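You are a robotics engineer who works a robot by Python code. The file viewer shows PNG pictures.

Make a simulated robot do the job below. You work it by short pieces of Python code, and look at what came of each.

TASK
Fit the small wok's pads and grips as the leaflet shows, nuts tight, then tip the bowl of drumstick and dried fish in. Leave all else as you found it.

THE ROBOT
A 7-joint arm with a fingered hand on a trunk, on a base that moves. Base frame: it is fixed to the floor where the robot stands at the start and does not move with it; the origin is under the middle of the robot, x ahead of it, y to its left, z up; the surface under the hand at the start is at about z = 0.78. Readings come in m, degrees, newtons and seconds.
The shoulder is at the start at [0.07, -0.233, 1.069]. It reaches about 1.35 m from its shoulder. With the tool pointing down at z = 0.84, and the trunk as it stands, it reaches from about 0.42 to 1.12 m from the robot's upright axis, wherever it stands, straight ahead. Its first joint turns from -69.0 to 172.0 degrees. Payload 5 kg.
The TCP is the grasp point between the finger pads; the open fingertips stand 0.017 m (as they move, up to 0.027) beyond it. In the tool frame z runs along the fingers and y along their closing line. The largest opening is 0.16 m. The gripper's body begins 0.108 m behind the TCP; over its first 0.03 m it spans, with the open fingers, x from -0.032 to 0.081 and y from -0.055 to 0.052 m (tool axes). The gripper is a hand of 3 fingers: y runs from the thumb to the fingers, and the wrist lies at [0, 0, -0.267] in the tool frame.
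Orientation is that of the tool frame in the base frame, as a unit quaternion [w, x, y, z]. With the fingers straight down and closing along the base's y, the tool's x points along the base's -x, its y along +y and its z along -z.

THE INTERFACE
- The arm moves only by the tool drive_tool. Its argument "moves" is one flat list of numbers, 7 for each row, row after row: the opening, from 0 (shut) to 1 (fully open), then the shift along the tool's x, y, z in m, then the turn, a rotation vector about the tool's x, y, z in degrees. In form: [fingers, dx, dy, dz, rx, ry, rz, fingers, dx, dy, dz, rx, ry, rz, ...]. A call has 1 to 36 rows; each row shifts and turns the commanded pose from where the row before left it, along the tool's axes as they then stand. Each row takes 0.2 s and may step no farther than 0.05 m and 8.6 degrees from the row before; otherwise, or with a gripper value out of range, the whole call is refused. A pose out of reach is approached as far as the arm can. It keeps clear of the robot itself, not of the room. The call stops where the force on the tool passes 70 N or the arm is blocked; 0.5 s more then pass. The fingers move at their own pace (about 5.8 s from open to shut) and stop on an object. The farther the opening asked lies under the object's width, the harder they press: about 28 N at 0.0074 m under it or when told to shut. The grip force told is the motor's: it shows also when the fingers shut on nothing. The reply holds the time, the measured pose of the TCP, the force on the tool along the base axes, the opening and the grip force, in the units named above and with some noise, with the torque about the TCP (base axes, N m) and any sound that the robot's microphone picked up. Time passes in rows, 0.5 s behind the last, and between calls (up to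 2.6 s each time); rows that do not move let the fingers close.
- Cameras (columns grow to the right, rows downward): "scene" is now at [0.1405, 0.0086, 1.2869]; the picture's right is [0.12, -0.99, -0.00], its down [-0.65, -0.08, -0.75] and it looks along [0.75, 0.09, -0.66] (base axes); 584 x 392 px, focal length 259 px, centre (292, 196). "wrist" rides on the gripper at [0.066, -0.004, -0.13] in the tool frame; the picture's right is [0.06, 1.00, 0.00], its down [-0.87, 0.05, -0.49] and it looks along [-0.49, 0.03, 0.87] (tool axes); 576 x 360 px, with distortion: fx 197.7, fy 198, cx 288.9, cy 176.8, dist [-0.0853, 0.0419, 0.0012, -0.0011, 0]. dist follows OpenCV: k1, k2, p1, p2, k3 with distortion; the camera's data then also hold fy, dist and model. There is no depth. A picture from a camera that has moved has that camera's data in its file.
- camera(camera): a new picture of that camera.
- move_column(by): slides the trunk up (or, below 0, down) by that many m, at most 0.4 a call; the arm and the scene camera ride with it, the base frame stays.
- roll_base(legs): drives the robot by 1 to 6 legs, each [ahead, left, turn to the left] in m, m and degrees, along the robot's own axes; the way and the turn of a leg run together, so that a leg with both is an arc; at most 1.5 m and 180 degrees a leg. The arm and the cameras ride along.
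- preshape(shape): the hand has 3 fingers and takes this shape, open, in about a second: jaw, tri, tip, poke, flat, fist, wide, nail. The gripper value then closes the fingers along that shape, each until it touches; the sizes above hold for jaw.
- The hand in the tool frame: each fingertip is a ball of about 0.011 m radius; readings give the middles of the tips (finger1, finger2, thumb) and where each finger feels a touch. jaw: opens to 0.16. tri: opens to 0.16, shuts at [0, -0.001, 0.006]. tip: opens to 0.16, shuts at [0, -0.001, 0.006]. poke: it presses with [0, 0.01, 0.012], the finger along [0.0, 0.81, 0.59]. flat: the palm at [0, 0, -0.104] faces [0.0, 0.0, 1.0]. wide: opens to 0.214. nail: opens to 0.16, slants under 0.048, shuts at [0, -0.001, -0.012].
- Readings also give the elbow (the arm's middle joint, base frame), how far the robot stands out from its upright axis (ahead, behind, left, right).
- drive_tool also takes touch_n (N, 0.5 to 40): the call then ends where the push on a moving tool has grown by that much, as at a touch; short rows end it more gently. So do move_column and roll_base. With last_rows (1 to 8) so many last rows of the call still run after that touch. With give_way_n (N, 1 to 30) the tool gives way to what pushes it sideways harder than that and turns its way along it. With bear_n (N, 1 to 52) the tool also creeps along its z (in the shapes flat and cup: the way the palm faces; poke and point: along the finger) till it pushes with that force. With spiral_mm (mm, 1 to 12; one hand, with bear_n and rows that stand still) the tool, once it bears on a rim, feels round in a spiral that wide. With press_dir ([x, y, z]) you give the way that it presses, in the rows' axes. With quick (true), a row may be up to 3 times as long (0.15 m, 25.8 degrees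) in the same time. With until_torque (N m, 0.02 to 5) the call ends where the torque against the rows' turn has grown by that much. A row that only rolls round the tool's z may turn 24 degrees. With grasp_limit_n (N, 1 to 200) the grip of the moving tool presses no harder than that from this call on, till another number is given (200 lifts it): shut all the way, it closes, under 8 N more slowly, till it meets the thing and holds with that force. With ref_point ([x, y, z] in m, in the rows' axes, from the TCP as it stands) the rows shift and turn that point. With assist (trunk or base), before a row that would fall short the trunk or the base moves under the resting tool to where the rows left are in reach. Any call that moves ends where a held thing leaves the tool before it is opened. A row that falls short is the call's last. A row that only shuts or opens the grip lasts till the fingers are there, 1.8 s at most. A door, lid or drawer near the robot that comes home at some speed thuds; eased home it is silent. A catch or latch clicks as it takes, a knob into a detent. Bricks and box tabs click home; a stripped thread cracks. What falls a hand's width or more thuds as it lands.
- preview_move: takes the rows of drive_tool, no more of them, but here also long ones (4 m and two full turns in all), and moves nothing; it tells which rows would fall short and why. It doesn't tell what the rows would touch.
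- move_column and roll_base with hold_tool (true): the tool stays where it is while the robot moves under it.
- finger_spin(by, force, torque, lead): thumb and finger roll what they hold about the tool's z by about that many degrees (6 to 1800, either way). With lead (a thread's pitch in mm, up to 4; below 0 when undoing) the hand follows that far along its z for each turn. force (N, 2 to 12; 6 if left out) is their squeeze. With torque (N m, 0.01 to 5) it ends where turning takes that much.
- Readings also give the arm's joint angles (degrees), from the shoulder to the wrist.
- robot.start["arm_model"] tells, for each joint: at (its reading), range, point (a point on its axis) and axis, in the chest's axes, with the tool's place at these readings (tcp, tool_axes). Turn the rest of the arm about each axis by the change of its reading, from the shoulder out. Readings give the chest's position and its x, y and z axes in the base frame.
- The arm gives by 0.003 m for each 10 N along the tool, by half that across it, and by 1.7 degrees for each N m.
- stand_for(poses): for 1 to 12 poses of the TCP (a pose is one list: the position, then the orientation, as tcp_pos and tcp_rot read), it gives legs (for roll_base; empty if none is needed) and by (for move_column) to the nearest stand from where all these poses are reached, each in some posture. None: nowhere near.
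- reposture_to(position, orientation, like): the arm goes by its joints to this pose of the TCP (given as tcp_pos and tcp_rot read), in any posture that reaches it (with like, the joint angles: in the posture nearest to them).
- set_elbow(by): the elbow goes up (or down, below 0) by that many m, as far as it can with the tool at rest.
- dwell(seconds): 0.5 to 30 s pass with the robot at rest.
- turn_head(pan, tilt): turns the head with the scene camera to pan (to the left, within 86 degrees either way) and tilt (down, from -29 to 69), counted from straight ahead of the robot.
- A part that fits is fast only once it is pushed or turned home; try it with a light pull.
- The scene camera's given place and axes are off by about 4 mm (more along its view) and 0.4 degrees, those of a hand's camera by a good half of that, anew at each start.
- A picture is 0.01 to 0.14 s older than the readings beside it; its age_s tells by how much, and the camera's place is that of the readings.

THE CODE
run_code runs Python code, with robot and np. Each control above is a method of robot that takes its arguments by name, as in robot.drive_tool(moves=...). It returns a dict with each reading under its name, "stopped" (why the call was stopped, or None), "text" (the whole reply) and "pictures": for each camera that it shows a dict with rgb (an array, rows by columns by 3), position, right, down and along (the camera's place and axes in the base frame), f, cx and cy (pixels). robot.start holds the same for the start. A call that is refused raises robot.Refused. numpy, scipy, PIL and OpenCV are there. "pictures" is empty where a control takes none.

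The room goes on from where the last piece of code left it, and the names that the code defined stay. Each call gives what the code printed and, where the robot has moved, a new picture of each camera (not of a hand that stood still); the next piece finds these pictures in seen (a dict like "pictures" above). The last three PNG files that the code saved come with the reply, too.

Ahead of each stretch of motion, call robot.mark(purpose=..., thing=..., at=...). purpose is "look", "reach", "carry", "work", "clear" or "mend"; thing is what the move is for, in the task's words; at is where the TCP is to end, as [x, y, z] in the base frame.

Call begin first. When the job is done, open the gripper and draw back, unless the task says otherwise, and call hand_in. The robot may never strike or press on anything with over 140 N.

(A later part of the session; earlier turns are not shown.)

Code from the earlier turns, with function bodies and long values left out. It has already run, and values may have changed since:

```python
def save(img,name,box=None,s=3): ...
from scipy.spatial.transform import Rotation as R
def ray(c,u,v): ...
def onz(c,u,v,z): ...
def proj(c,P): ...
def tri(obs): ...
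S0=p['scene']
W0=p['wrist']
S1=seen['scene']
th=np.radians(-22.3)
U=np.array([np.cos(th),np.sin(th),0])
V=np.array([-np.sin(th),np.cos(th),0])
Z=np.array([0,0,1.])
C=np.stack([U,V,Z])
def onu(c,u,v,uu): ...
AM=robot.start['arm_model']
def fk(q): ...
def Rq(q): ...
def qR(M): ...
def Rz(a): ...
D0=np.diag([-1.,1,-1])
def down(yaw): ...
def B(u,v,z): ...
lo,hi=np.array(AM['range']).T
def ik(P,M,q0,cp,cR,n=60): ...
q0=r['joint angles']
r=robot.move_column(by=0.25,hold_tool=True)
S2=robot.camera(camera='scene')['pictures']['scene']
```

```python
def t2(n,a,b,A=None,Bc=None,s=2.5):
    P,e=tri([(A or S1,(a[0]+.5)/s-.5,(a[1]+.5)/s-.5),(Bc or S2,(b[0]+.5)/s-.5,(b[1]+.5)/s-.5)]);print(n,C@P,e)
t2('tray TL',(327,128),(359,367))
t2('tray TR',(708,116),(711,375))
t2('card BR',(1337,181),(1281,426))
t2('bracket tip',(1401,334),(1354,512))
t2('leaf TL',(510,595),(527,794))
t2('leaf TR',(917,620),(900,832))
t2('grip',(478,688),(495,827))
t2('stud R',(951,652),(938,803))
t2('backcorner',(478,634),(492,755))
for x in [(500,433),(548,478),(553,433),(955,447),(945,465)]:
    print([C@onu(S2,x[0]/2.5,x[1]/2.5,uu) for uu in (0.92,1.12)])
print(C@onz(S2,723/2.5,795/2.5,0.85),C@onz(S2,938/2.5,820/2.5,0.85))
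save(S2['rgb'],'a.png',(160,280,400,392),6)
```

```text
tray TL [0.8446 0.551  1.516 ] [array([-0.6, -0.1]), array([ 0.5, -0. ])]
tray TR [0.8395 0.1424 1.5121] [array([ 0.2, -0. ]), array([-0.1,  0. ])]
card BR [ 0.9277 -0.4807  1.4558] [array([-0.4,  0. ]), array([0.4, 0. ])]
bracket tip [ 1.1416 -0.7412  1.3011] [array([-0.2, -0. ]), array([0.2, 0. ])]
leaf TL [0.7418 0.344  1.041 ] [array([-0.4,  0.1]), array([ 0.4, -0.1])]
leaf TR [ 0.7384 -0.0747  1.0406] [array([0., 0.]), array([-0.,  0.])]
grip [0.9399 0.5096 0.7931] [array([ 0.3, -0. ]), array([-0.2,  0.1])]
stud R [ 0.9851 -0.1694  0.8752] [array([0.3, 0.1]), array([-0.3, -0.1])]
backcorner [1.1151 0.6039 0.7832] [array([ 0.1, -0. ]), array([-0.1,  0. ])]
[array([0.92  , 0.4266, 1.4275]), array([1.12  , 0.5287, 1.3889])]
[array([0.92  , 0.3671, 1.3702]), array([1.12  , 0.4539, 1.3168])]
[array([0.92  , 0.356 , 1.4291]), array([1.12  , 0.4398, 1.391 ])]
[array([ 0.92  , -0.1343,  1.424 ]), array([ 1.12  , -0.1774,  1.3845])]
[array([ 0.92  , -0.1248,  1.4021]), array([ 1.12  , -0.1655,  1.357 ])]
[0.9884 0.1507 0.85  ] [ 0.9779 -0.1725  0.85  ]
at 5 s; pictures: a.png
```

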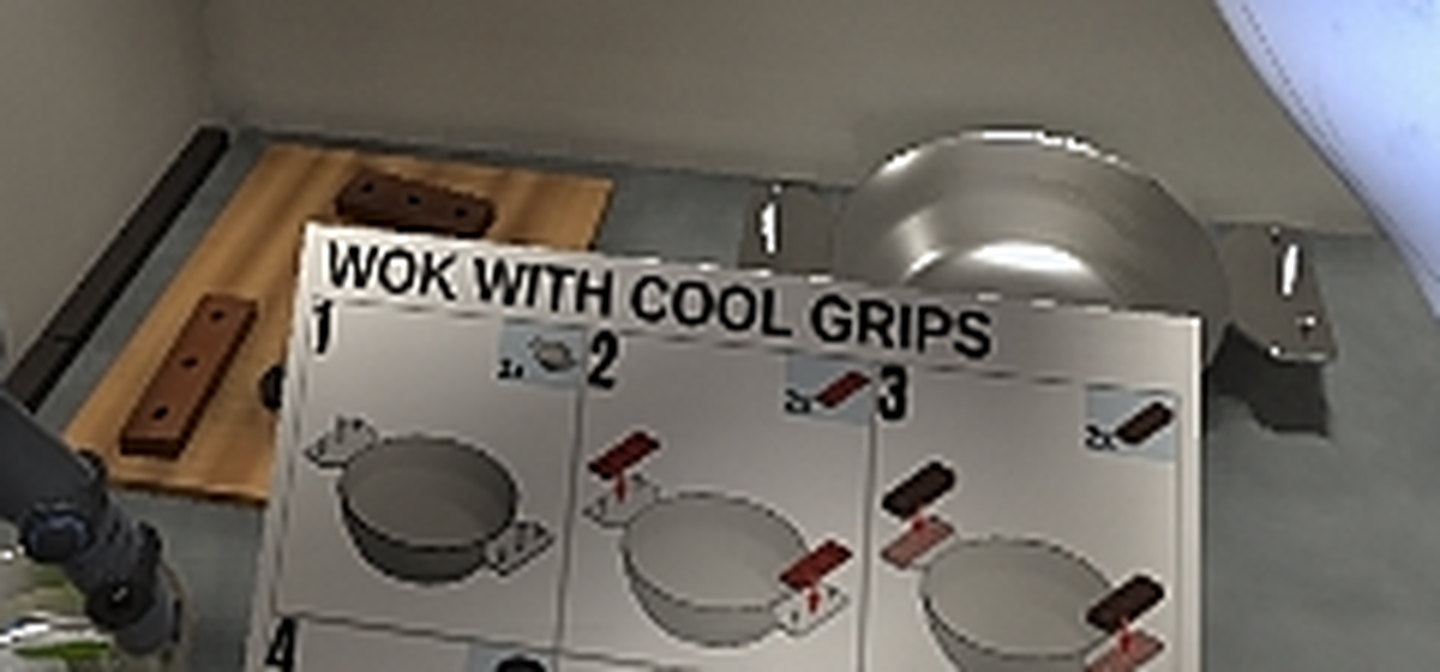

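```python
from scipy.spatial.transform import Slerp
def dbox(P,l,h):
    d=np.maximum(np.array(l)-P,P-np.array(h));return np.linalg.norm(np.maximum(d,0),axis=1)+np.minimum(d.max(1),0)
def dprism(P,poly,v0,v1):
    X=P[:,[0,2]];poly=np.array(poly);ds=[];sg=[]
    for a,b in zip(poly,np.roll(poly,-1,0)):
        t=np.clip((X-a)@(b-a)/((b-a)@(b-a)),0,1);ds.append(np.linalg.norm(X-a-t[:,None]*(b-a),axis=1));sg.append((b-a)[0]*(X-a)[:,1]-(b-a)[1]*(X-a)[:,0])
    sg=np.array(sg);d=np.min(ds,0)*~((sg>0).all(0)|(sg<0).all(0))
    return np.hypot(d,np.maximum(0,np.maximum(v0-P[:,1],P[:,1]-v1)))
WALLU=1.125;WALLV=0.60
def room(P):
    return dict(shelf=dbox(P,[0.9,-2,1.425],[1.2,0.6,1.46]),tray=dbox(P,[0.835,0.135,1.45],[1.12,0.56,1.52]),
      br1=dprism(P,[(0.92,1.43),(1.14,1.43),(1.14,1.295)],0.42,0.46),br2=dprism(P,[(0.92,1.43),(1.14,1.43),(1.14,1.295)],-0.18,-0.13),
      leaf=dprism(P,[(0.595,0.77),(0.74,1.045),(0.81,0.77)],-0.082,0.346),back=WALLU-P[:,0],left=WALLV-P[:,1])
def clear(pts,M,w=0.05):
    S=[];N=[]
    for n,a,b,rad in [('up',pts[1],pts[3],0.055),('elb',pts[3],pts[3],0.062),('fore',pts[3],pts[4],0.047),('w5',pts[4],pts[5],0.052),('wr',pts[5],pts[7]-0.17*M[:,2],0.04)]:
        for t in np.linspace(0,1,14): S.append(np.r_[a+t*(b-a),rad]);N.append(n)
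    for n,x,rad in [('hand',(0,0.022,-0.135),0.037),('hand',(0,-0.022,-0.135),0.037),('cam',(0.066,0,-0.135),0.025)]+[('fing',(sx,sy*yy,zz),0.014) for sx in(-.015,.015) for sy in (-1,1) for yy,zz in((w/2+0.011,0.005),(w/4+0.045,-0.045))]:
        S.append(np.r_[pts[7]+M@np.array(x),rad]);N.append(n)
    S=np.array(S);out={}
    for k,d in room(S[:,:3]@C.T).items():
        d=d-S[:,3];i=d.argmin();out[k]=(round(float(d[i]),3),N[i])
    return out
def sim(way,q,cp,cR,P0,M0,verbose=True,w=0.05):
    worst={}
    for P,M in way:
        n=max(2,int(np.linalg.norm(P-P0)/0.03),int(np.degrees(R.from_matrix(M@M0.T).magnitude())/8))
        sl=Slerp([0,1],R.from_matrix([M0,M]));seg={};em=0
        for t in np.linspace(0,1,n+1)[1:]:
            Mt=sl(t).as_matrix();q,e,pts=ik(P0+t*(P-P0),Mt,q,cp,cR,20);em=max(em,e)
            for k,d in clear(pts,Mt,w).items():
                if k not in seg or d[0]<seg[k][0]:seg[k]=d
                if k not in worst or d[0]<worst[k][0]:worst[k]=d
        worst['err']=(max(em,worst.get('err',(0,))[0]),)
        if verbose:print(np.round(C@P,3),np.round(q),'e%.4f'%em,'elb',np.round(C@pts[3],2),{k:d for k,d in seg.items() if d[0]<0.05})
        P0,M0=P,M
    return worst,q
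q=robot.start['joint angles']
for dz in np.linspace(0,0.25,10): q,e,pts=ik(np.array(r['tcp_pos']),D0,q,np.array([0.004,0,1.069+dz]),np.eye(3))
print(q)
way=[(B(0.72,0.46,0.98),down(0)),(B(0.88,0.40,0.92),down(60)),(B(0.88,0.36,0.79),down(90)),(B(0.9,0.33,0.91),down(90)),(B(0.985,0.15,0.92),down(0)),(B(0.985,-0.17,0.92),down(0)),(B(0.985,-0.17,0.85),down(0)),(B(0.985,-0.17,0.92),down(0)),(B(0.98,0.3,0.92),down(0)),(B(1.06,0.42,0.79),down(0)),(B(0.9,0.51,0.79),down(0))]
for bu,bv,hd,dz in [(0.12,0.2,5,0.25),(0.12,0.2,5,0.15),(0.1,0.16,22.3,0.25),(0.08,0.2,22.3,0.25),(0.08,0.2,22.3,0.15)]:
    q=r['joint angles']
    for t in np.linspace(0,1,10):
        cR=Rz((np.degrees(th)+hd)*t);cp=B(bu*t,bv*t,1.318+(dz-0.25)*t);q,e,pts=ik(np.array(r['tcp_pos']),D0,q,cp,cR)
    print('stand',bu,bv,hd,dz,np.round(q),e)
    sim(way,q,cp,cR,np.array(r['tcp_pos']),D0)
```

```text
[ 106.9202    2.672  -105.8908   97.8835  -72.6797   14.9612   95.1043]
stand 0.12 0.2 5 0.25 [ 108.   -1. -100.  123.  -72.   10.  106.] 6.848292029073018e-07
[0.72 0.46 0.98] [ 105.    1. -105.  101.  -72.   12.  105.] e0.0000 elb [0.75 0.05 1.46] {'leaf': (0.042, 'fing')}
[0.88 0.4  0.92] [ 108.    2. -123.   87.  -58.   20.   31.] e0.0000 elb [0.74 0.04 1.47] {'tray': (0.023, 'fore'), 'leaf': (0.028, 'fing')}
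[0.88 0.36 0.79] [ 102.    1. -133.   87.  -47.   15.    2.] e0.0000 elb [0.76 0.04 1.42] {'tray': (0.03, 'fore'), 'leaf': (0.014, 'fing')}
[0.9  0.33 0.91] [ 111.    5. -131.   91.  -50.   21.    0.] e0.0000 elb [0.74 0.   1.5 ] {'tray': (0.015, 'fore'), 'leaf': (0.026, 'fing')}
[0.985 0.15  0.92 ] [ 106.   22. -124.   86.  -63.   17.   69.] e0.0000 elb [ 0.74 -0.16  1.45] {'shelf': (0.035, 'fore'), 'tray': (0.017, 'fore')}
[ 0.985 -0.17   0.92 ] [ 112.   44. -134.   87.  -62.   17.   46.] e0.0000 elb [ 0.64 -0.36  1.45] {'shelf': (0.035, 'fore')}
[ 0.985 -0.17   0.85 ] [ 106.   43. -135.   85.  -58.   15.   47.] e0.0000 elb [ 0.65 -0.35  1.42] {}
[ 0.985 -0.17   0.92 ] [ 112.   44. -134.   87.  -62.   17.   47.] e0.0000 elb [ 0.64 -0.36  1.45] {}
[0.98 0.3  0.92] [ 104.    9. -120.   78.  -65.   19.   74.] e0.0000 elb [ 0.76 -0.04  1.43] {'shelf': (0.035, 'fore'), 'tray': (0.039, 'fore')}
[1.06 0.42 0.79] [  90.  -12. -130.   39.  -62.   29.   64.] e0.0000 elb [0.73 0.16 1.29] {'shelf': (0.048, 'fore'), 'tray': (0.047, 'fore'), 'back': (0.013, 'w5')}
[0.9  0.51 0.79] [  92.  -10. -119.   64.  -64.   14.   82.] e0.0000 elb [0.74 0.15 1.32] {'back': (0.04, 'w5'), 'left': (0.019, 'fing')}
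stand 0.12 0.2 5 0.15 [115.   2. -92. 122. -75.  20. 106.] 8.730037865781121e-07
[0.72 0.46 0.98] [ 111.    2. -101.  101.  -76.   19.  105.] e0.0000 elb [0.73 0.04 1.42] {'leaf': (0.042, 'fing')}
[0.88 0.4  0.92] [ 114.    3. -119.   88.  -63.   25.   30.] e0.0000 elb [0.72 0.02 1.43] {'leaf': (0.028, 'fing')}
[0.88 0.36 0.79] [ 108.    3. -128.   90.  -53.   18.    2.] e0.0000 elb [0.74 0.02 1.38] {'leaf': (0.014, 'fing')}
[0.9  0.33 0.91] [ 117.    7. -126.   92.  -57.   26.   -1.] e0.0000 elb [ 0.72 -0.02  1.46] {'tray': (0.049, 'fore'), 'leaf': (0.026, 'fing')}
[0.985 0.15  0.92 ] [ 112.   23. -121.   87.  -69.   21.   67.] e0.0000 elb [ 0.72 -0.17  1.4 ] {}
[ 0.985 -0.17   0.92 ] [ 118.   45. -131.   88.  -70.   21.   45.] e0.0000 elb [ 0.62 -0.37  1.4 ] {}
[ 0.985 -0.17   0.85 ] [ 113.   45. -132.   88.  -66.   17.   46.] e0.0000 elb [ 0.63 -0.36  1.36] {}
[ 0.985 -0.17   0.92 ] [ 118.   45. -131.   88.  -70.   21.   45.] e0.0000 elb [ 0.62 -0.37  1.4 ] {}
[0.98 0.3  0.92] [ 109.   10. -118.   79.  -70.   24.   73.] e0.0000 elb [ 0.74 -0.04  1.39] {}
[1.06 0.42 0.79] [  97.   -9. -126.   45.  -67.   30.   64.] e0.0001 elb [0.74 0.14 1.26] {'back': (0.013, 'w5')}
[0.9  0.51 0.79] [  99.   -8. -116.   69.  -68.   18.   83.] e0.0000 elb [0.74 0.13 1.29] {'back': (0.04, 'w5'), 'left': (0.019, 'fing')}
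stand 0.1 0.16 22.3 0.25 [ 108.   13. -103.  125.  -73.    9.  112.] 2.4476315195115635e-07
[0.72 0.46 0.98] [ 105.   17. -108.  106.  -73.   11.  110.] e0.0000 elb [0.79 0.05 1.45] {'shelf': (0.049, 'elb'), 'tray': (0.017, 'fore'), 'leaf': (0.042, 'fing')}
[0.88 0.4  0.92] [ 107.   20. -124.   92.  -61.   16.   34.] e0.0000 elb [0.79 0.02 1.46] {'shelf': (0.044, 'fore'), 'tray': (0.003, 'fore'), 'leaf': (0.028, 'fing')}
[0.88 0.36 0.79] [ 102.   19. -133.   92.  -51.   10.    4.] e0.0000 elb [0.8  0.02 1.41] {'shelf': (0.038, 'elb'), 'tray': (0.015, 'fore'), 'leaf': (0.014, 'fing')}
[0.9  0.33 0.91] [ 111.   24. -132.   96.  -56.   16.    2.] e0.0000 elb [ 0.79 -0.03  1.49] {'shelf': (0.037, 'fore'), 'tray': (0.009, 'fore'), 'leaf': (0.026, 'fing')}
[0.985 0.15  0.92 ] [ 108.   41. -126.   93.  -66.   13.   72.] e0.0000 elb [ 0.77 -0.19  1.44] {'shelf': (0.023, 'fore'), 'tray': (0.018, 'fore')}
[ 0.985 -0.17   0.92 ] [ 118.   66. -136.   93.  -70.   10.   47.] e0.0000 elb [ 0.65 -0.41  1.42] {'shelf': (0.026, 'fore'), 'br2': (0.048, 'w5')}
[ 0.985 -0.17   0.85 ] [ 112.   65. -137.   92.  -63.    8.   47.] e0.0000 elb [ 0.67 -0.4   1.39] {}
[ 0.985 -0.17   0.92 ] [ 118.   66. -136.   94.  -70.   10.   47.] e0.0000 elb [ 0.65 -0.41  1.42] {'br2': (0.048, 'w5')}
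[0.98 0.3  0.92] [ 105.   28. -122.   85.  -66.   16.   79.] e0.0000 elb [ 0.8  -0.06  1.43] {'shelf': (0.018, 'fore'), 'tray': (0.045, 'fore'), 'br2': (0.049, 'w5')}
[1.06 0.42 0.79] [  92.   10. -126.   52.  -61.   23.   70.] e0.0000 elb [0.79 0.12 1.32] {'shelf': (0.027, 'fore'), 'back': (0.013, 'w5')}
[0.9  0.51 0.79] [  93.    8. -120.   71.  -63.   12.   87.] e0.0000 elb [0.79 0.14 1.33] {'back': (0.04, 'w5'), 'left': (0.019, 'fing')}
stand 0.08 0.2 22.3 0.25 [ 108.   18. -104.  128.  -73.    9.  110.] 2.3577218142857273e-07
[0.72 0.46 0.98] [ 106.   21. -109.  108.  -73.   10.  108.] e0.0000 elb [0.77 0.05 1.45] {'tray': (0.03, 'fore'), 'leaf': (0.042, 'fing')}
[0.88 0.4  0.92] [ 108.   23. -124.   93.  -62.   15.   31.] e0.0000 elb [0.77 0.02 1.46] {'tray': (0.011, 'fore'), 'leaf': (0.028, 'fing')}
[0.88 0.36 0.79] [ 102.   23. -133.   92.  -52.   10.    0.] e0.0000 elb [0.78 0.03 1.4 ] {'tray': (0.022, 'fore'), 'leaf': (0.014, 'fing')}
[0.9  0.33 0.91] [ 111.   27. -132.   96.  -57.   16.   -1.] e0.0000 elb [ 0.77 -0.02  1.48] {'shelf': (0.047, 'fore'), 'tray': (0.014, 'fore'), 'leaf': (0.026, 'fing')}
[0.985 0.15  0.92 ] [ 108.   44. -126.   91.  -67.   13.   68.] e0.0000 elb [ 0.75 -0.17  1.43] {'shelf': (0.034, 'fore'), 'tray': (0.021, 'fore')}
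[ 0.985 -0.17   0.92 ] [ 118.   67. -136.   89.  -71.   11.   41.] e0.0000 elb [ 0.63 -0.37  1.41] {'shelf': (0.037, 'fore'), 'br2': (0.049, 'w5')}
[ 0.985 -0.17   0.85 ] [ 111.   66. -137.   87.  -64.   10.   42.] e0.0000 elb [ 0.65 -0.36  1.39] {}
[ 0.985 -0.17   0.92 ] [ 118.   67. -136.   89.  -71.   11.   41.] e0.0000 elb [ 0.63 -0.37  1.41] {'br2': (0.049, 'w5')}
[0.98 0.3  0.92] [ 105.   31. -123.   84.  -67.   15.   75.] e0.0000 elb [ 0.78 -0.05  1.43] {'shelf': (0.029, 'fore'), 'tray': (0.044, 'fore'), 'br2': (0.049, 'w5')}
[1.06 0.42 0.79] [  92.   13. -126.   52.  -62.   23.   67.] e0.0000 elb [0.78 0.14 1.32] {'shelf': (0.037, 'fore'), 'back': (0.013, 'w5')}
[0.9  0.51 0.79] [  93.   12. -119.   73.  -63.   11.   85.] e0.0000 elb [0.78 0.14 1.33] {'back': (0.04, 'w5'), 'left': (0.019, 'fing')}
stand 0.08 0.2 22.3 0.15 [115.  20. -98. 128. -76.  19. 109.] 7.879357942887208e-07
[0.72 0.46 0.98] [ 112.   22. -105.  108.  -78.   18.  107.] e0.0000 elb [0.76 0.04 1.41] {'leaf': (0.042, 'fing')}
[0.88 0.4  0.92] [ 113.   25. -120.   94.  -69.   20.   30.] e0.0000 elb [0.76 0.01 1.41] {'tray': (0.049, 'fore'), 'leaf': (0.028, 'fing')}
[0.88 0.36 0.79] [ 107.   26. -128.   96.  -59.   13.    0.] e0.0000 elb [ 0.77 -0.    1.35] {'leaf': (0.014, 'fing')}
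[0.9  0.33 0.91] [ 116.   29. -127.   97.  -64.   20.   -3.] e0.0000 elb [ 0.75 -0.04  1.43] {'leaf': (0.026, 'fing')}
[0.985 0.15  0.92 ] [ 114.   45. -123.   91.  -74.   17.   66.] e0.0000 elb [ 0.73 -0.18  1.38] {}
[ 0.985 -0.17   0.92 ] [ 125.   68. -133.   89.  -81.   13.   40.] e0.0000 elb [ 0.62 -0.38  1.34] {}
[ 0.985 -0.17   0.85 ] [ 119.   68. -134.   89.  -74.   11.   41.] e0.0000 elb [ 0.63 -0.38  1.31] {}
[ 0.985 -0.17   0.92 ] [ 125.   68. -133.   89.  -81.   13.   40.] e0.0000 elb [ 0.62 -0.38  1.34] {}
[0.98 0.3  0.92] [ 111.   32. -120.   85.  -73.   19.   74.] e0.0000 elb [ 0.76 -0.06  1.38] {}
[1.06 0.42 0.79] [  98.   15. -124.   57.  -67.   24.   67.] e0.0000 elb [0.78 0.12 1.28] {'back': (0.013, 'w5')}
[0.9  0.51 0.79] [  99.   14. -116.   77.  -68.   14.   86.] e0.0000 elb [0.77 0.12 1.29] {'back': (0.04, 'w5'), 'left': (0.019, 'fing')}
at 5 s; pictures: none, as the robot has not moved
```

```python
robot.mark(purpose="reach",thing="pads on the board behind the leaflet",at=[0.667,0.190,1.006])
r=robot.roll_base(legs=[[0.155,0.155,-15]],hold_tool=True)
print(r['text'])
r=robot.turn_head(pan=-3,tilt=42)
S3=robot.camera(camera='scene')['pictures']['scene']
save(S3['rgb'],'a.png',(120,110,460,330),4)
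```

```text
t: 10.4
tcp_pos: [0.6697, 0.1891, 1.008]
tcp_rot: [0.0, 0.0, 1.0, 0.001]
force: [0.4, -0.7, -0.2]
wrist_torque: [-0.03, -0.02, -0.04]
width: 0.1599
gripper_force: 0.0
shape: jaw
fingertips: [[0.0156, 0.0907, 0.0058], [-0.0146, 0.0906, 0.0059], [0.0006, -0.092, 0.0046]]
joint angles: [108.2, 0.4, -99.5, 122.3, -72.4, 10.2, 107.3]
elbow: [0.7121, -0.2164, 1.4895]
trunk travel left (down, up): [-0.709, 0.231]
robot x, y, heading: [0.1719, 0.1281, -14.8]
stands out: [0.708, 0.28, 0.288, 0.306]
chest position: [0.1805, 0.128, 1.3187]
chest axes: [[0.967, -0.2548, -0.0046], [0.2548, 0.967, 0.0011], [0.0041, -0.0023, 1.0]]
head pan, tilt: [-15.0, 15.1]
at 12 s; pictures: scene, wrist, a.png
```

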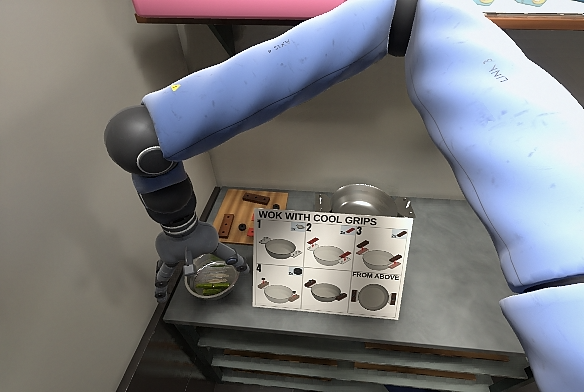

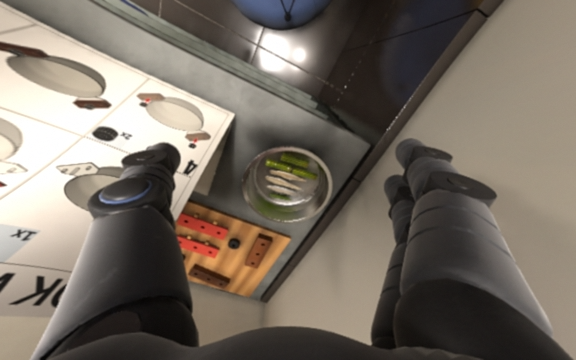

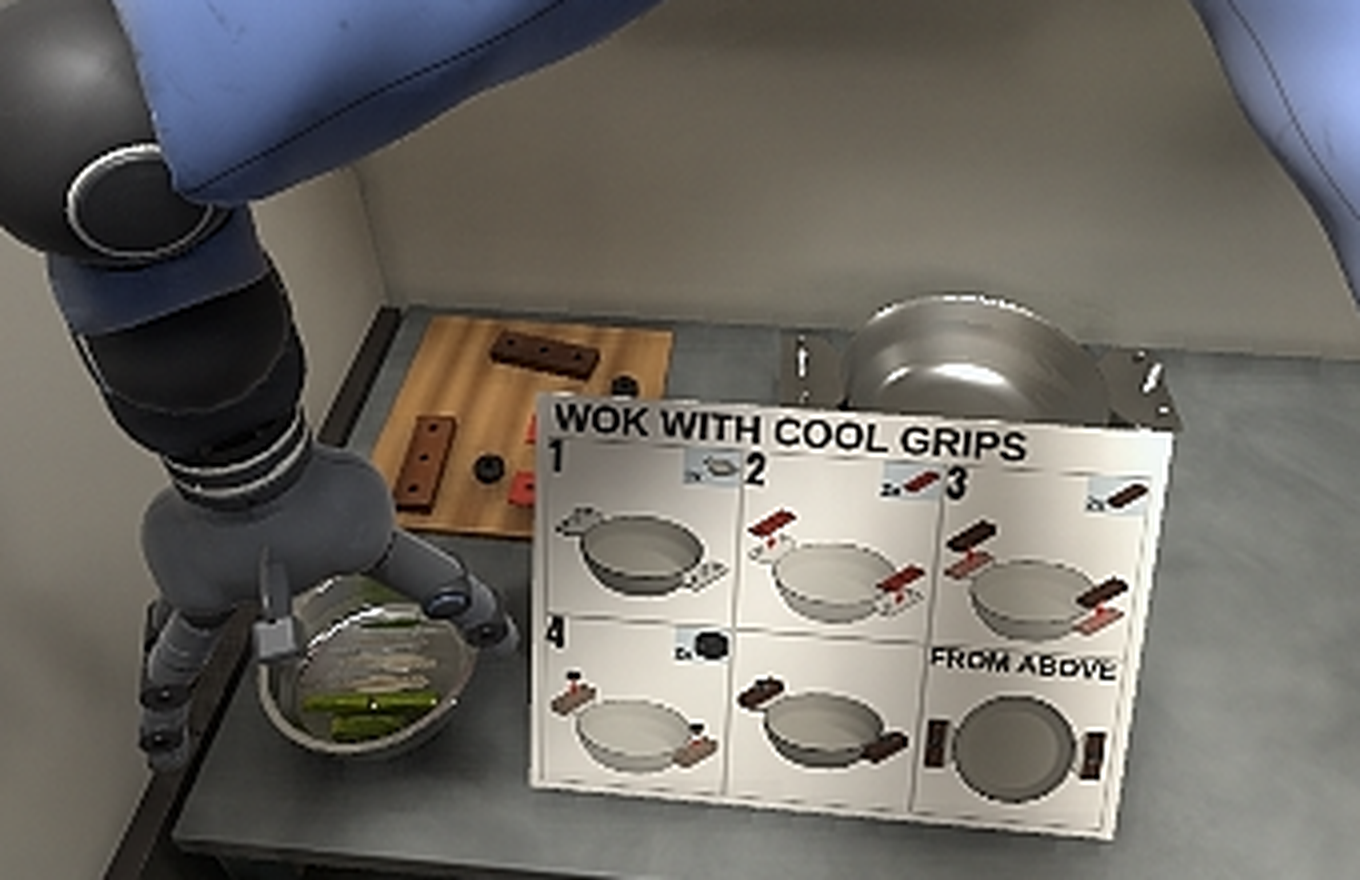

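```python
ST={'r':r}
def pose(): return np.array(ST['r']['tcp_pos']),Rq(ST['r']['tcp_rot'])
def chest(): return np.array(ST['r']['chest position']),np.array(ST['r']['chest axes']).T
def yawof(M):
    y=C@M[:,1];return np.degrees(np.arctan2(-y[0],y[1]))
def show(r):
    ST['r']=r;P,M=pose()
    print('t',r['t'],'uvz',C@P,'yaw %.1f'%yawof(M),'zax',np.round(C@M[:,2],3),'F',np.round(C@np.array(r['force']),1),'T',np.round(C@np.array(r['wrist_torque']),2),'w',r['width'],'g',r['gripper_force'],'q',r['joint angles'],'elb',np.round(C@np.array(r['elbow']),2),'stop',r['stopped'])
    skip=('t:','tcp_','force:','wrist_torque','width','gripper_force','joint','elbow','trunk','robot x','stands','chest','head','shape')
    for l in r['text'].split('\n'):
        if not l.startswith(skip):print('   ',l)
    return r
def chk(way,w=0.05):
    return sim(way,ST['r']['joint angles'],*chest(),*pose(),True,w)
def mkrows(way,g,v=0.15,wv=35,P0=None,M0=None,smooth=0.25,minrows=2):
    if P0 is None:P0,M0=pose()
    Ps=np.array([P0]+[w[0] for w in way]);Ms=[M0]+[w[1] for w in way]
    T=[0]
    for i in range(len(way)):
        T.append(T[-1]+max(1e-3,np.linalg.norm(Ps[i+1]-Ps[i])/v,np.degrees(R.from_matrix(Ms[i+1]@Ms[i].T).magnitude())/wv))
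    T=np.array(T);sl=Slerp(T,R.from_matrix(Ms))
    n=max(minrows,int(np.ceil(T[-1]/0.2))+1)
    wts=np.ones(n);wts[0]=wts[-1]=0.5
    ts=np.clip(np.cumsum(wts)/wts.sum()*T[-1],0,T[-1])
    rows=[];Pp,Mp=P0,M0
    for k,t in enumerate(ts):
        h=min(smooth,t,T[-1]-t);tt=np.linspace(t-h,t+h,9)
        P=np.array([np.interp(tt,T,Ps[:,j]).mean() for j in range(3)]);M=sl(t).as_matrix()
        gg=g(t/T[-1]) if callable(g) else g
        rows.append([gg]+list(Mp.T@(P-Pp))+list(np.degrees(R.from_matrix(Mp.T@M).as_rotvec())));Pp,Mp=P,M
    return rows
def go(way,g,v=0.15,wv=35,hold=0,smooth=0.25,**kw):
    rows=mkrows(way,g,v,wv,smooth=smooth);rows+=[[rows[-1][0],0,0,0,0,0,0]]*hold
    assert len(rows)<=36,len(rows)
    return show(robot.drive_tool(moves=[float(x) for rw in rows for x in rw],**kw))
def still(g,n,**kw): return show(robot.drive_tool(moves=[g,0,0,0,0,0,0]*n,**kw))
PIC={}
def snap(name,n=4,cam='wrist'):
    rs=[robot.camera(camera=cam) for _ in range(n)];cs=[x['pictures'][cam] for x in rs]
    c=dict(cs[-1]);c['rgb']=np.mean([x['rgb'].astype(float) for x in cs],0)
    for k in('position','right','down','along'):c[k]=np.mean([x[k] for x in cs],0)
    c['P'],c['M']=pose();c['r']={k:v for k,v in ST['r'].items() if k!='pictures'};c['raw']=[{k:v for k,v in x.items() if k!='pictures'} for x in rs]
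    PIC[name]=c;return c
def swivel(q,dz):
    cp,cR=chest();P,M=pose();q=np.array(q,float);z0=(fk(q)[0]@cR.T+cp)[3,2]
    for _ in range(200):
        pts,ax,T=fk(q);J=np.array([np.r_[np.cross(ax[i],pts[7]-pts[i]),0.3*ax[i]] for i in range(7)]).T
        nv=np.linalg.svd(J)[2][-1]
        if (fk(q+nv)[0][3,2]-pts[3,2])*dz<0:nv=-nv
        q,e,pts=ik(P,M,q+0.5*nv,cp,cR)
        if abs(pts[3,2]-z0)>=abs(dz):break
    return q
for x in [(202,227),(195,248),(234,244),(258,252),(209,277)]:print(C@onz(W0,*x,0.79))
for x in [(545,350),(624,385),(488,465),(424,458)]:print(C@onz(S3,120+x[0]/4,110+x[1]/4,0.79))
qs=swivel(r['joint angles'],-0.07);print(qs)
_=sim(way,qs,*chest(),*pose())
```

```text
[0.8778 0.3589 0.79  ]
[0.9606 0.3591 0.79  ]
[0.8989 0.4466 0.79  ]
[0.8996 0.5122 0.79  ]
[1.0679 0.4227 0.79  ]
[1.0501 0.4168 0.79  ]
[1.0041 0.3265 0.79  ]
[0.8865 0.4414 0.79  ]
[0.8904 0.5043 0.79  ]
[100.2558   1.5742 -92.7239 121.2996 -82.4451   7.4762 105.2352]
[0.72 0.46 0.98] [ 98.   4. -97. 100. -82.   7. 104.] e0.0000 elb [0.77 0.04 1.39] {'leaf': (0.043, 'fing')}
[0.88 0.4  0.92] [ 101.    7. -112.   85.  -70.   12.   26.] e0.0000 elb [0.77 0.01 1.41] {'tray': (0.042, 'fore'), 'leaf': (0.028, 'fing')}
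[0.88 0.36 0.79] [  96.    7. -121.   85.  -60.    8.   -4.] e0.0000 elb [ 0.77 -0.    1.36] {'leaf': (0.014, 'fing')}
[0.9  0.33 0.91] [ 104.   12. -119.   89.  -64.   14.   -5.] e0.0000 elb [ 0.76 -0.04  1.44] {'tray': (0.043, 'fore'), 'leaf': (0.026, 'fing')}
[0.985 0.15  0.92 ] [  99.   27. -111.   85.  -74.   10.   65.] e0.0000 elb [ 0.75 -0.19  1.39] {}
[ 0.985 -0.17   0.92 ] [ 104.   51. -118.   87.  -73.   10.   43.] e0.0000 elb [ 0.64 -0.39  1.39] {'br2': (0.048, 'w5')}
[ 0.985 -0.17   0.85 ] [  99.   50. -119.   85.  -68.    7.   43.] e0.0000 elb [ 0.65 -0.39  1.36] {}
[ 0.985 -0.17   0.92 ] [ 104.   51. -118.   87.  -73.   10.   43.] e0.0000 elb [ 0.64 -0.39  1.39] {'br2': (0.048, 'w5')}
[0.98 0.3  0.92] [  98.   14. -109.   77.  -75.   11.   71.] e0.0000 elb [ 0.77 -0.06  1.38] {'br2': (0.048, 'w5')}
[1.06 0.42 0.79] [  87.   -9. -118.   36.  -70.   20.   56.] e0.0001 elb [0.74 0.15 1.27] {'back': (0.013, 'w5')}
[0.9  0.51 0.79] [  87.   -6. -110.   62.  -71.    7.   77.] e0.0001 elb [0.75 0.13 1.28] {'back': (0.04, 'w5'), 'left': (0.018, 'fing')}
at 12 s; pictures: none, as the robot has not moved
```

```python
snap('w1');
robot.mark(purpose="reach",thing="first pad",at=list(B(0.88,0.36,0.79)))
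show(robot.set_elbow(by=-0.065))
way=[(B(0.70,0.47,0.97),down(15)),(B(0.79,0.465,0.93),down(15))]
w_,_=chk(way,0.12)
if min(v[0] for k,v in w_.items() if k!='err')>0.015:
    go(way,0.06/0.16,v=0.09)
    c=snap('w2');save(c['rgb'],'a.png',None,2.5)
```

```text
t 12.9 uvz [0.5473 0.4293 1.0082] yaw 22.3 zax [ 0.  0. -1.] F [-0.5 -0.9  0.8] T [ 0.01 -0.03  0.02] w 0.16 g 0.1 q [100.1, 1.1, -92.2, 121.6, -83.1, 7.4, 106.1] elb [0.76 0.07 1.42] stop None
    fingertips: [[0.0156, 0.0907, 0.0058], [-0.0146, 0.0906, 0.0059], [0.0006, -0.092, 0.0046]]
[0.7  0.47 0.97] [ 98.   2. -98. 101. -81.   6.  91.] e0.0000 elb [0.76 0.05 1.39] {'leaf': (0.035, 'fing'), 'left': (0.04, 'fing')}
[0.79  0.465 0.93 ] [  96.    3. -102.   90.  -79.    6.   80.] e0.0000 elb [0.77 0.05 1.37] {'leaf': (0.031, 'fing'), 'left': (0.041, 'fing')}
t 17.2 uvz [0.7884 0.466  0.9313] yaw 14.8 zax [-0.001  0.002 -1.   ] F [ 0.9 -0.1  0.4] T [0.01 0.01 0.04] w 0.0601 g 0.0 q [104.9, 0.6, -113.2, 93.0, -66.3, 13.6, 84.9] elb [0.75 0.07 1.45] stop None
    fingertips: [[0.0147, 0.0403, 0.0063], [-0.015, 0.0399, 0.0064], [-0.0004, -0.0418, 0.0051]]
at 17 s; pictures: scene, wrist, a.png
```

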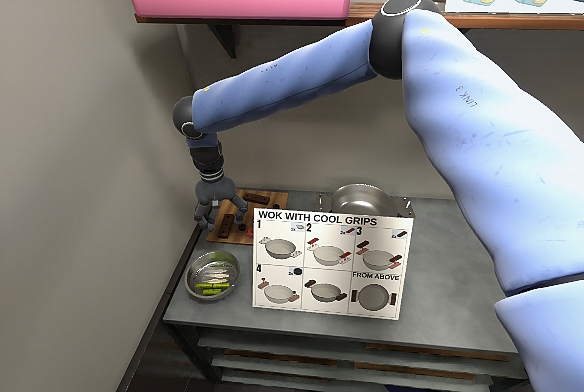

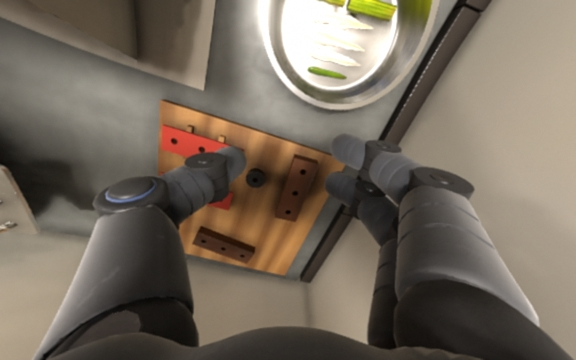

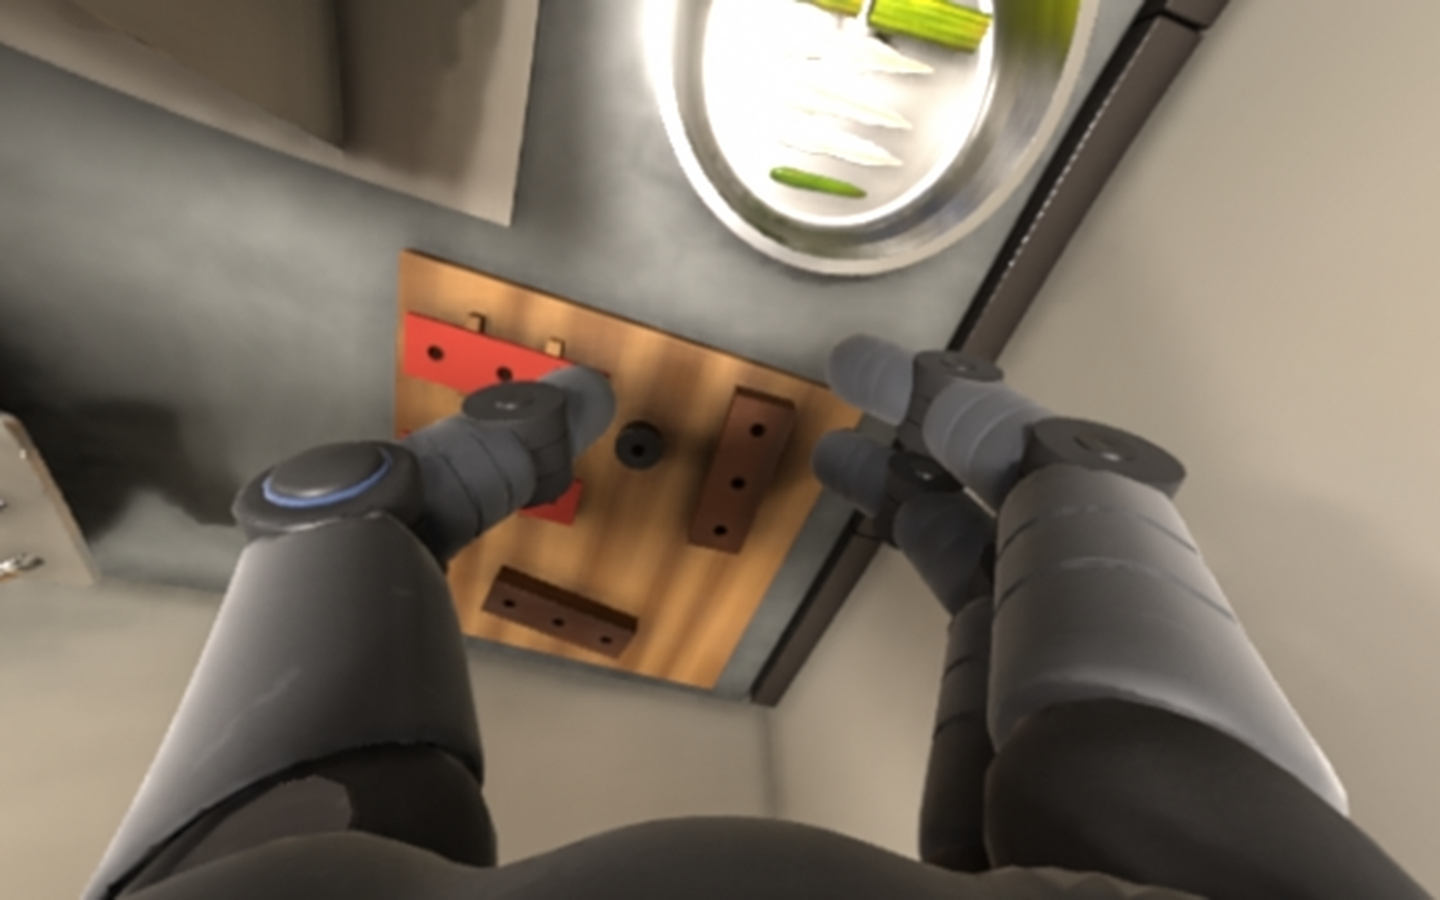

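```python
c=PIC['w2']
def intool(c,u,v,ax,val):
    o=c['M'].T@(c['position']-c['P']);d=c['M'].T@ray(c,u,v);return o+d*(val-o[ax])/d[ax]
print('knuckles',intool(c,131,190,0,0.015),intool(c,204,161,0,0.012),intool(c,442,179,0,0.03),intool(c,383,146,0,0.027))
for n,x in dict(ph1=(435,353),ph2=(504,374),nut=(637,450),g1a=(757,430),g1b=(738,483),g1c=(720,530),g2a=(509,603),g2b=(558,622),g2c=(605,639)).items():
    print(n,C@onz(c,(x[0]+.5)/2.5-.5,(x[1]+.5)/2.5-.5,0.79))
for n,x in dict(leafback=(511,226),lb2=(0,42),wall1=(100,578),wall2=(750,701),bd=(402,250)).items():
    print(n,C@onz(c,(x[0]+.5)/2.5-.5,(x[1]+.5)/2.5-.5,0.77))
def balance(q,P,M,cp,cR):
    q=np.array(q,float);q,e,pts=ik(P,M,q,cp,cR)
    for _ in range(30):
        f=q[2]/147-q[4]/84
        if abs(f)<0.01:break
        p_,ax,T=fk(q);J=np.array([np.r_[np.cross(ax[i],p_[7]-p_[i]),0.3*ax[i]] for i in range(7)]).T
        nv=np.linalg.svd(J)[2][-1];df=nv[2]/147-nv[4]/84
        q,e,pts=ik(P,M,q+nv*np.clip(-f/df,-5,5),cp,cR)
    return q,e,pts
cp,cR=chest()
for du,dz in [(0,0),(0,-0.1),(0,-0.2),(-0.04,0),(-0.04,-0.1)]:
    print(du,dz);q=ST['r']['joint angles']
    for P,M in [(B(0.88,0.38,0.87),down(80)),(B(0.88,0.36,0.79),down(90)),(B(0.92,0.28,0.90),down(60)),(B(0.985,0.15,0.92),down(0)),(B(0.985,-0.17,0.92),down(0)),(B(1.06,0.42,0.79),down(0))]:
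        q,e,pts=balance(q,P,M,cp+B(du,0,dz),cR)
        print(C@P,np.round(q),round(e,4),np.round(C@pts[3],2),{k:d for k,d in clear(pts,M).items() if d[0]<0.06})
```

```text
knuckles [ 0.015  -0.0704 -0.0608] [ 0.012  -0.053  -0.0222] [ 0.03    0.0608 -0.0628] [ 0.027   0.0557 -0.0177]
ph1 [0.8674 0.3145 0.79  ]
ph2 [0.8681 0.3554 0.79  ]
nut [0.8937 0.4432 0.79  ]
g1a [0.8561 0.5107 0.79  ]
g1b [0.8972 0.5125 0.79  ]
g1c [0.9385 0.5137 0.79  ]
g2a [1.0618 0.3792 0.79  ]
g2b [1.0706 0.4196 0.79  ]
g2c [1.0782 0.4598 0.79  ]
leafback [0.7884 0.3418 0.77  ]
lb2 [0.7885 0.125  0.77  ]
wall1 [1.1607 0.0559 0.77  ]
wall2 [1.1495 0.6145 0.77  ]
bd [0.8201 0.2831 0.77  ]
0 0
[0.88 0.38 0.87] [  99.    8. -116.   86.  -66.   10.    7.] 0.0 [ 0.77 -0.    1.39] {'leaf': (0.041, 'fing')}
[0.88 0.36 0.79] [  92.    9. -115.   84.  -66.    4.   -7.] 0.0 [ 0.78 -0.02  1.32] {'leaf': (0.014, 'fing')}
[0.92 0.28 0.9 ] [ 102.   16. -117.   89.  -67.   12.   20.] 0.0 [ 0.77 -0.09  1.42] {}
[0.985 0.15  0.92 ] [ 104.   26. -119.   86.  -68.   14.   68.] 0.0 [ 0.75 -0.18  1.42] {'shelf': (0.039, 'fore')}
[ 0.985 -0.17   0.92 ] [ 107.   50. -123.   88.  -70.   12.   44.] 0.0 [ 0.64 -0.39  1.41] {'br2': (0.05, 'w5')}
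[1.06 0.42 0.79] [  87.   -9. -120.   37.  -69.   22.   58.] 0.0 [0.74 0.15 1.27] {'back': (0.013, 'w5')}
0 -0.1
[0.88 0.38 0.87] [ 108.    8. -116.   89.  -66.   18.    9.] 0.0 [ 0.75 -0.01  1.38] {'leaf': (0.041, 'fing')}
[0.88 0.36 0.79] [ 101.   10. -116.   89.  -66.   11.   -3.] 0.0 [ 0.77 -0.02  1.31] {'leaf': (0.014, 'fing')}
[0.92 0.28 0.9 ] [ 110.   16. -118.   92.  -68.   19.   22.] 0.0 [ 0.75 -0.09  1.39] {}
[0.985 0.15  0.92 ] [ 112.   25. -121.   88.  -69.   21.   69.] 0.0001 [ 0.73 -0.18  1.4 ] {'shelf': (0.058, 'fore')}
[ 0.985 -0.17   0.92 ] [ 117.   48. -128.   89.  -73.   18.   45.] 0.0 [ 0.62 -0.38  1.38] {'br2': (0.056, 'w5')}
[1.06 0.42 0.79] [  96.   -7. -122.   45.  -70.   27.   62.] 0.0 [0.75 0.13 1.26] {'back': (0.013, 'w5')}
0 -0.2
[0.88 0.38 0.87] [ 116.    8. -117.   90.  -67.   26.    9.] 0.0 [ 0.72 -0.01  1.35] {'leaf': (0.041, 'fing')}
[0.88 0.36 0.79] [ 110.   10. -116.   91.  -67.   19.   -1.] 0.0 [ 0.75 -0.03  1.29] {'leaf': (0.014, 'fing')}
[0.92 0.28 0.9 ] [ 119.   16. -119.   92.  -68.   28.   22.] 0.0 [ 0.71 -0.09  1.37] {}
[0.985 0.15  0.92 ] [ 121.   23. -124.   87.  -71.   29.   68.] 0.0 [ 0.7  -0.17  1.37] {}
[ 0.985 -0.17   0.92 ] [ 127.   46. -133.   88.  -76.   25.   44.] 0.0001 [ 0.61 -0.37  1.35] {}
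[1.06 0.42 0.79] [ 104.   -6. -124.   49.  -71.   33.   64.] 0.0 [0.74 0.13 1.23] {'back': (0.013, 'w5')}
-0.04 0
[0.88 0.38 0.87] [  99.    7. -116.   80.  -66.   13.    2.] 0.0 [0.73 0.01 1.39] {'leaf': (0.041, 'fing')}
[0.88 0.36 0.79] [  92.    8. -115.   78.  -66.    7.  -11.] 0.0 [ 0.74 -0.01  1.32] {'leaf': (0.014, 'fing')}
[0.92 0.28 0.9 ] [ 101.   15. -117.   83.  -67.   14.   16.] 0.0 [ 0.73 -0.07  1.41] {}
[0.985 0.15  0.92 ] [ 103.   23. -119.   79.  -68.   16.   64.] 0.0 [ 0.71 -0.16  1.42] {'shelf': (0.051, 'fore')}
[ 0.985 -0.17   0.92 ] [ 105.   46. -123.   81.  -70.   14.   41.] 0.0 [ 0.62 -0.36  1.41] {'br2': (0.051, 'w5')}
[1.06 0.42 0.79] [  83.  -19. -141.   15.  -65.   44.   54.] 0.0001 [0.66 0.23 1.23] {'back': (0.013, 'w5')}
-0.04 -0.1
[0.88 0.38 0.87] [ 107.    7. -117.   83.  -67.   20.    4.] 0.0 [0.72 0.01 1.37] {'leaf': (0.041, 'fing')}
[0.88 0.36 0.79] [ 100.    9. -116.   83.  -67.   13.   -8.] 0.0 [ 0.73 -0.01  1.3 ] {'leaf': (0.014, 'fing')}
[0.92 0.28 0.9 ] [ 110.   15. -119.   85.  -68.   21.   17.] 0.0001 [ 0.71 -0.08  1.39] {}
[0.985 0.15  0.92 ] [ 111.   23. -122.   81.  -70.   23.   64.] 0.0 [ 0.7  -0.15  1.39] {}
[ 0.985 -0.17   0.92 ] [ 115.   45. -128.   82.  -73.   20.   41.] 0.0 [ 0.61 -0.36  1.38] {'br2': (0.057, 'w5')}
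[1.06 0.42 0.79] [  92.  -14. -128.   26.  -73.   35.   52.] 0.0 [0.69 0.2  1.22] {'back': (0.013, 'w5')}
at 17 s; pictures: none, as the robot has not moved
```

```python
def room(P):
    return dict(shelf=dbox(P,[0.9,-2,1.425],[1.2,0.6,1.46]),tray=dbox(P,[0.835,0.135,1.45],[1.12,0.56,1.52]),
      br1=dprism(P,[(0.92,1.43),(1.14,1.43),(1.14,1.295)],0.42,0.46),br2=dprism(P,[(0.92,1.43),(1.14,1.43),(1.14,1.295)],-0.18,-0.13),
      leaf=dprism(P,[(0.595,0.77),(0.745,1.045),(0.79,0.77)],-0.082,0.346),back=WALLU-P[:,0],left=WALLV-P[:,1])
WALLU=1.135
def clear(pts,M,w=0.05):
    S=[];N=[]
    for n,a,b,rad in [('up',pts[1],pts[3],0.055),('elb',pts[3],pts[3],0.062),('fore',pts[3],pts[4],0.047),('w5',pts[4],pts[5],0.052),('wr',pts[5],pts[7]-0.17*M[:,2],0.04)]:
        for t in np.linspace(0,1,14): S.append(np.r_[a+t*(b-a),rad]);N.append(n)
    for n,x,rad in [('hand',(0,0.022,-0.135),0.037),('hand',(0,-0.022,-0.135),0.037),('cam',(0.066,0,-0.135),0.025)]+[('fing',(sx,sy*yy,zz),0.015) for sx,sy in((-.015,1),(.015,1),(0,-1.1)) for yy,zz in((w/2+0.009,0.005),(w/2+0.025,-0.02),(w/5+0.052,-0.06))]:
        S.append(np.r_[pts[7]+M@np.array(x),rad]);N.append(n)
    S=np.array(S);out={}
    for k,d in room(S[:,:3]@C.T).items():
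        d=d-S[:,3];i=d.argmin();out[k]=(round(float(d[i]),3),N[i])
    return out
def ok(w_,m=0.012): return min(v[0] for k,v in w_.items() if k!='err')>m and w_['err'][0]<0.001
way=[(B(0.872,0.43,0.875),down(55)),(B(0.872,0.357,0.845),down(90))]
w_,_=chk(way,0.06)
if ok(w_):
    go(way,0.06/0.16,v=0.09,wv=30)
    c=snap('w3');save(c['rgb'],'a.png',None,2.5)
```

```text
[0.872 0.43  0.875] [ 105.   -0. -126.   85.  -56.   18.   38.] e0.0000 elb [0.75 0.07 1.45] {'tray': (0.032, 'fore'), 'leaf': (0.044, 'cam')}
[0.872 0.357 0.845] [ 108.    3. -134.   91.  -46.   17.    6.] e0.0000 elb [0.75 0.04 1.47] {'tray': (0.031, 'fore'), 'leaf': (0.025, 'fing')}
t 20.5 uvz [0.8728 0.3575 0.8434] yaw 90.3 zax [-0.002  0.001 -1.   ] F [ 0.5 -0.2  0.4] T [-0.03 -0.03 -0.01] w 0.0601 g 0.1 q [104.2, 6.2, -126.5, 90.9, -54.8, 13.5, 1.6] elb [0.76 0.01 1.44] stop None
    fingertips: [[0.0147, 0.0403, 0.0063], [-0.015, 0.0399, 0.0064], [-0.0004, -0.0418, 0.0051]]
at 20 s; pictures: scene, wrist, a.png
```

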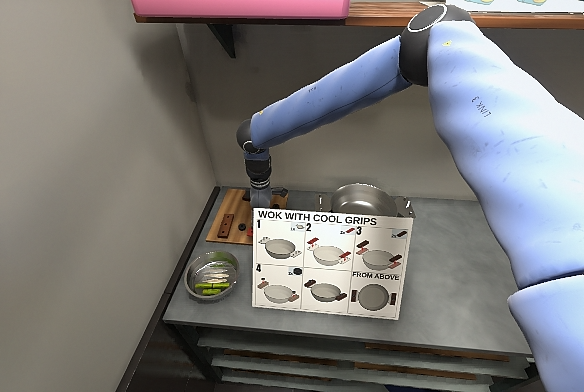

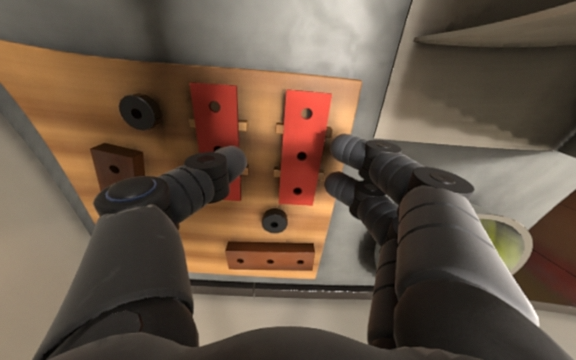

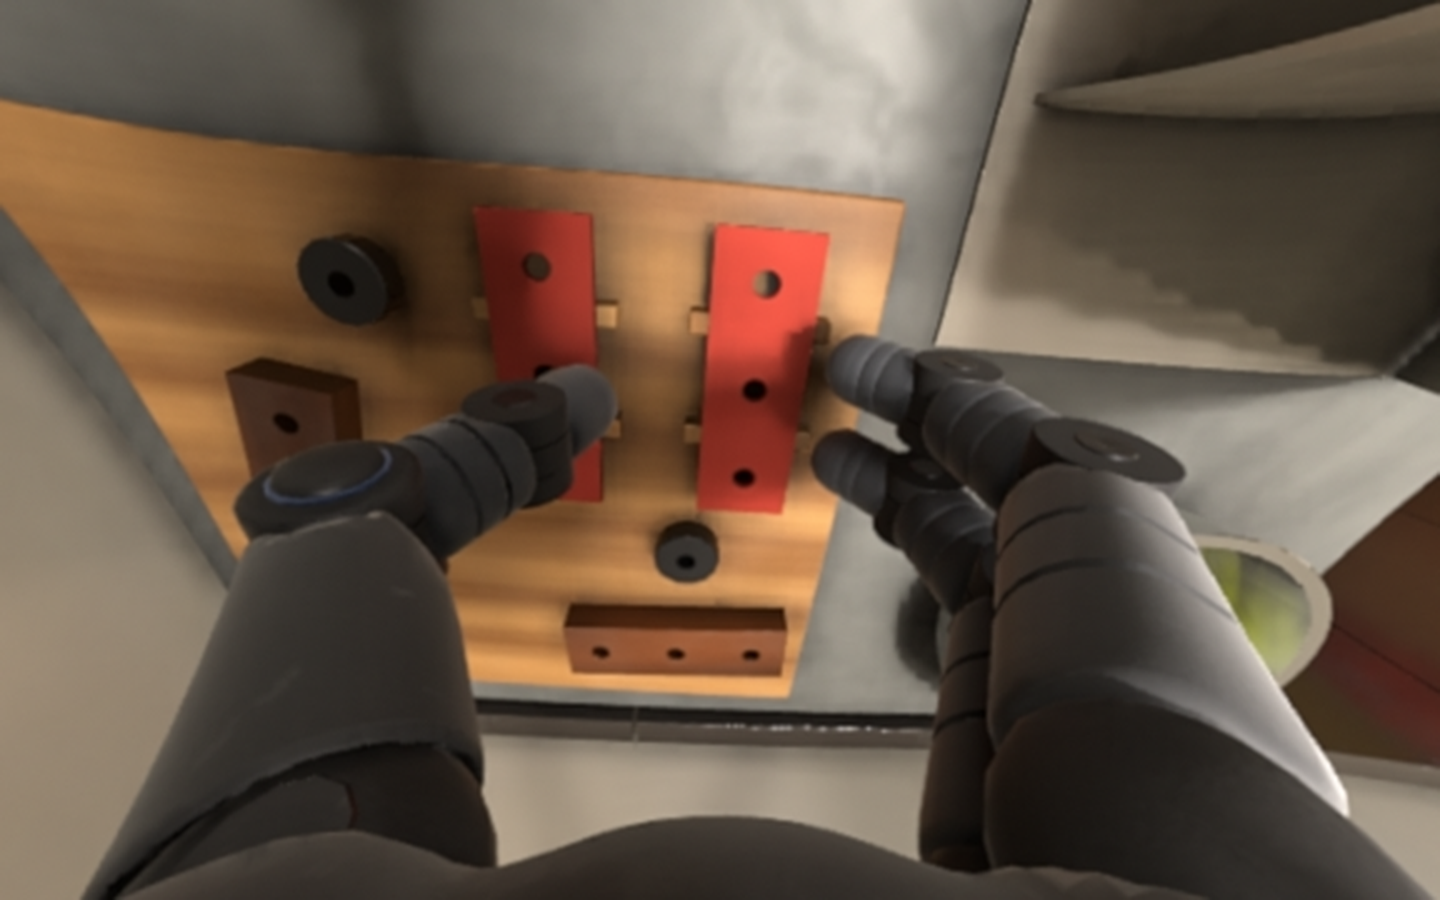

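```python
from scipy import ndimage as ndi
from scipy.optimize import least_squares
def px(x,y,s=2.5,o=(0,0)): return ((x+.5)/s-.5+o[0],(y+.5)/s-.5+o[1])
def blob(c,u,v,rad=7,ch=0):
    k=8;g=np.arange(-rad*k,rad*k+1)/k;X,Y=np.meshgrid(u+g,v+g)
    I=ndi.map_coordinates(c['rgb'][:,:,ch].astype(float),[Y,X],order=3)
    rr=np.hypot(X-u,Y-v);bg=np.median(I[(rr>rad-1)&(rr<=rad)]);dk=np.percentile(I[rr<2],50)
    m=(I<dk+(bg-dk)*0.6)&(rr<rad);L,_=ndi.label(m);m=L==L[rad*k,rad*k]
    return X[m].mean(),Y[m].mean()
OBS={}
def add(n,pic,uv): OBS.setdefault(n,{})[pic]=tuple(uv)
for n,x in dict(p1a=(435,353),p1b=(504,374),n1=(637,450),g1a=(757,430),g1b=(738,483),g1c=(720,530),g2a=(509,603),g2b=(558,622),g2c=(605,639)).items(): add(n,'w2',blob(PIC['w2'],*px(*x),5))
for n,x,rd in [('p1a',(766,284),9),('p1b',(754,390),8),('p1c',(744,477),7),('n1',(686,561),6),('g1a',(751,655),6),('g1b',(676,654),6),('g1c',(600,652),6),('g2a',(286,423),8),('p2a',(537,266),9),('n2',(340,284),9)]: add(n,'w3',blob(PIC['w3'],*px(*x),rd))
add('p1b','w2',px(504,374));add('p1a','w3',px(766,284))
add('bd','w2',px(402,251));add('bd','w3',px(904,203));add('lf','w2',px(511,226));add('lf','w3',px(936,343))
add('pc1','w2',px(407,312));add('pc1','w3',px(829,234));add('pc2','w2',px(404,373));add('pc2','w3',px(717,225))
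add('bat','w2',px(476,316));add('bat','w3',px(829,331))
for n,o in OBS.items():
    if len(o)>1:
        P,e=tri([(PIC[k],*uv) for k,uv in o.items()]);print(n,C@P,e)
for k in ('w1','w2','w3'):
    c=PIC[k];print(c['M'].T@(c['position']-c['P']),c['M'].T@c['right'],c['M'].T@c['along'])
    print([ (x['tcp_pos'],x['tcp_rot']) for x in c['raw']] if 'tcp_pos' in c['raw'][0] else c['raw'][0])
save(PIC['w3']['rgb'],'a.png',(170,70,370,280),6)
```

```text
p1a [0.8595 0.3238 0.8073] [array([0.6, 0.9]), array([ 1.4, -1.1])]
p1b [0.8599 0.362  0.8079] [array([0.4, 0.8]), array([ 1.1, -0.8])]
n1 [0.8825 0.4443 0.8101] [array([0.2, 0.8]), array([ 0.9, -0.7])]
g1a [0.8478 0.5068 0.8101] [array([0.1, 0.7]), array([ 0.6, -0.5])]
g1b [0.886  0.5081 0.8099] [array([0.1, 0.8]), array([ 0.8, -0.7])]
g1c [0.9242 0.509  0.8102] [array([0.1, 0.7]), array([ 0.8, -0.7])]
g2a [1.0363 0.3843 0.812 ] [array([-0.1,  0.6]), array([ 1.4, -0.6])]
bd [0.8142 0.2963 0.792 ] [array([0.7, 0.7]), array([ 1.2, -1. ])]
lf [0.7862 0.347  0.7829] [array([0.4, 0.5]), array([ 0.7, -0.5])]
pc1 [0.8412 0.3071 0.8057] [array([0.6, 0.7]), array([ 1.1, -0.9])]
pc2 [0.877  0.3069 0.8071] [array([0.5, 0.7]), array([ 1.1, -0.9])]
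bat [0.8346 0.3405 0.7996] [array([0.4, 0.7]), array([ 0.9, -0.7])]
[ 0.0657 -0.0039 -0.1291] [0.0607 0.9981 0.0005] [-0.49    0.0294  0.8712]
{'stopped': None, 'text': 'taken', 'taken': ''}
[ 0.0648 -0.0045 -0.1305] [0.063  0.9981 0.0004] [-0.4882  0.0304  0.8722]
{'stopped': None, 'text': 'taken', 'taken': ''}
[ 0.0659 -0.0039 -0.1302] [0.061  0.9981 0.0001] [-0.4921  0.03    0.87  ]
{'stopped': None, 'text': 'taken', 'taken': ''}
at 20 s; pictures: a.png
```

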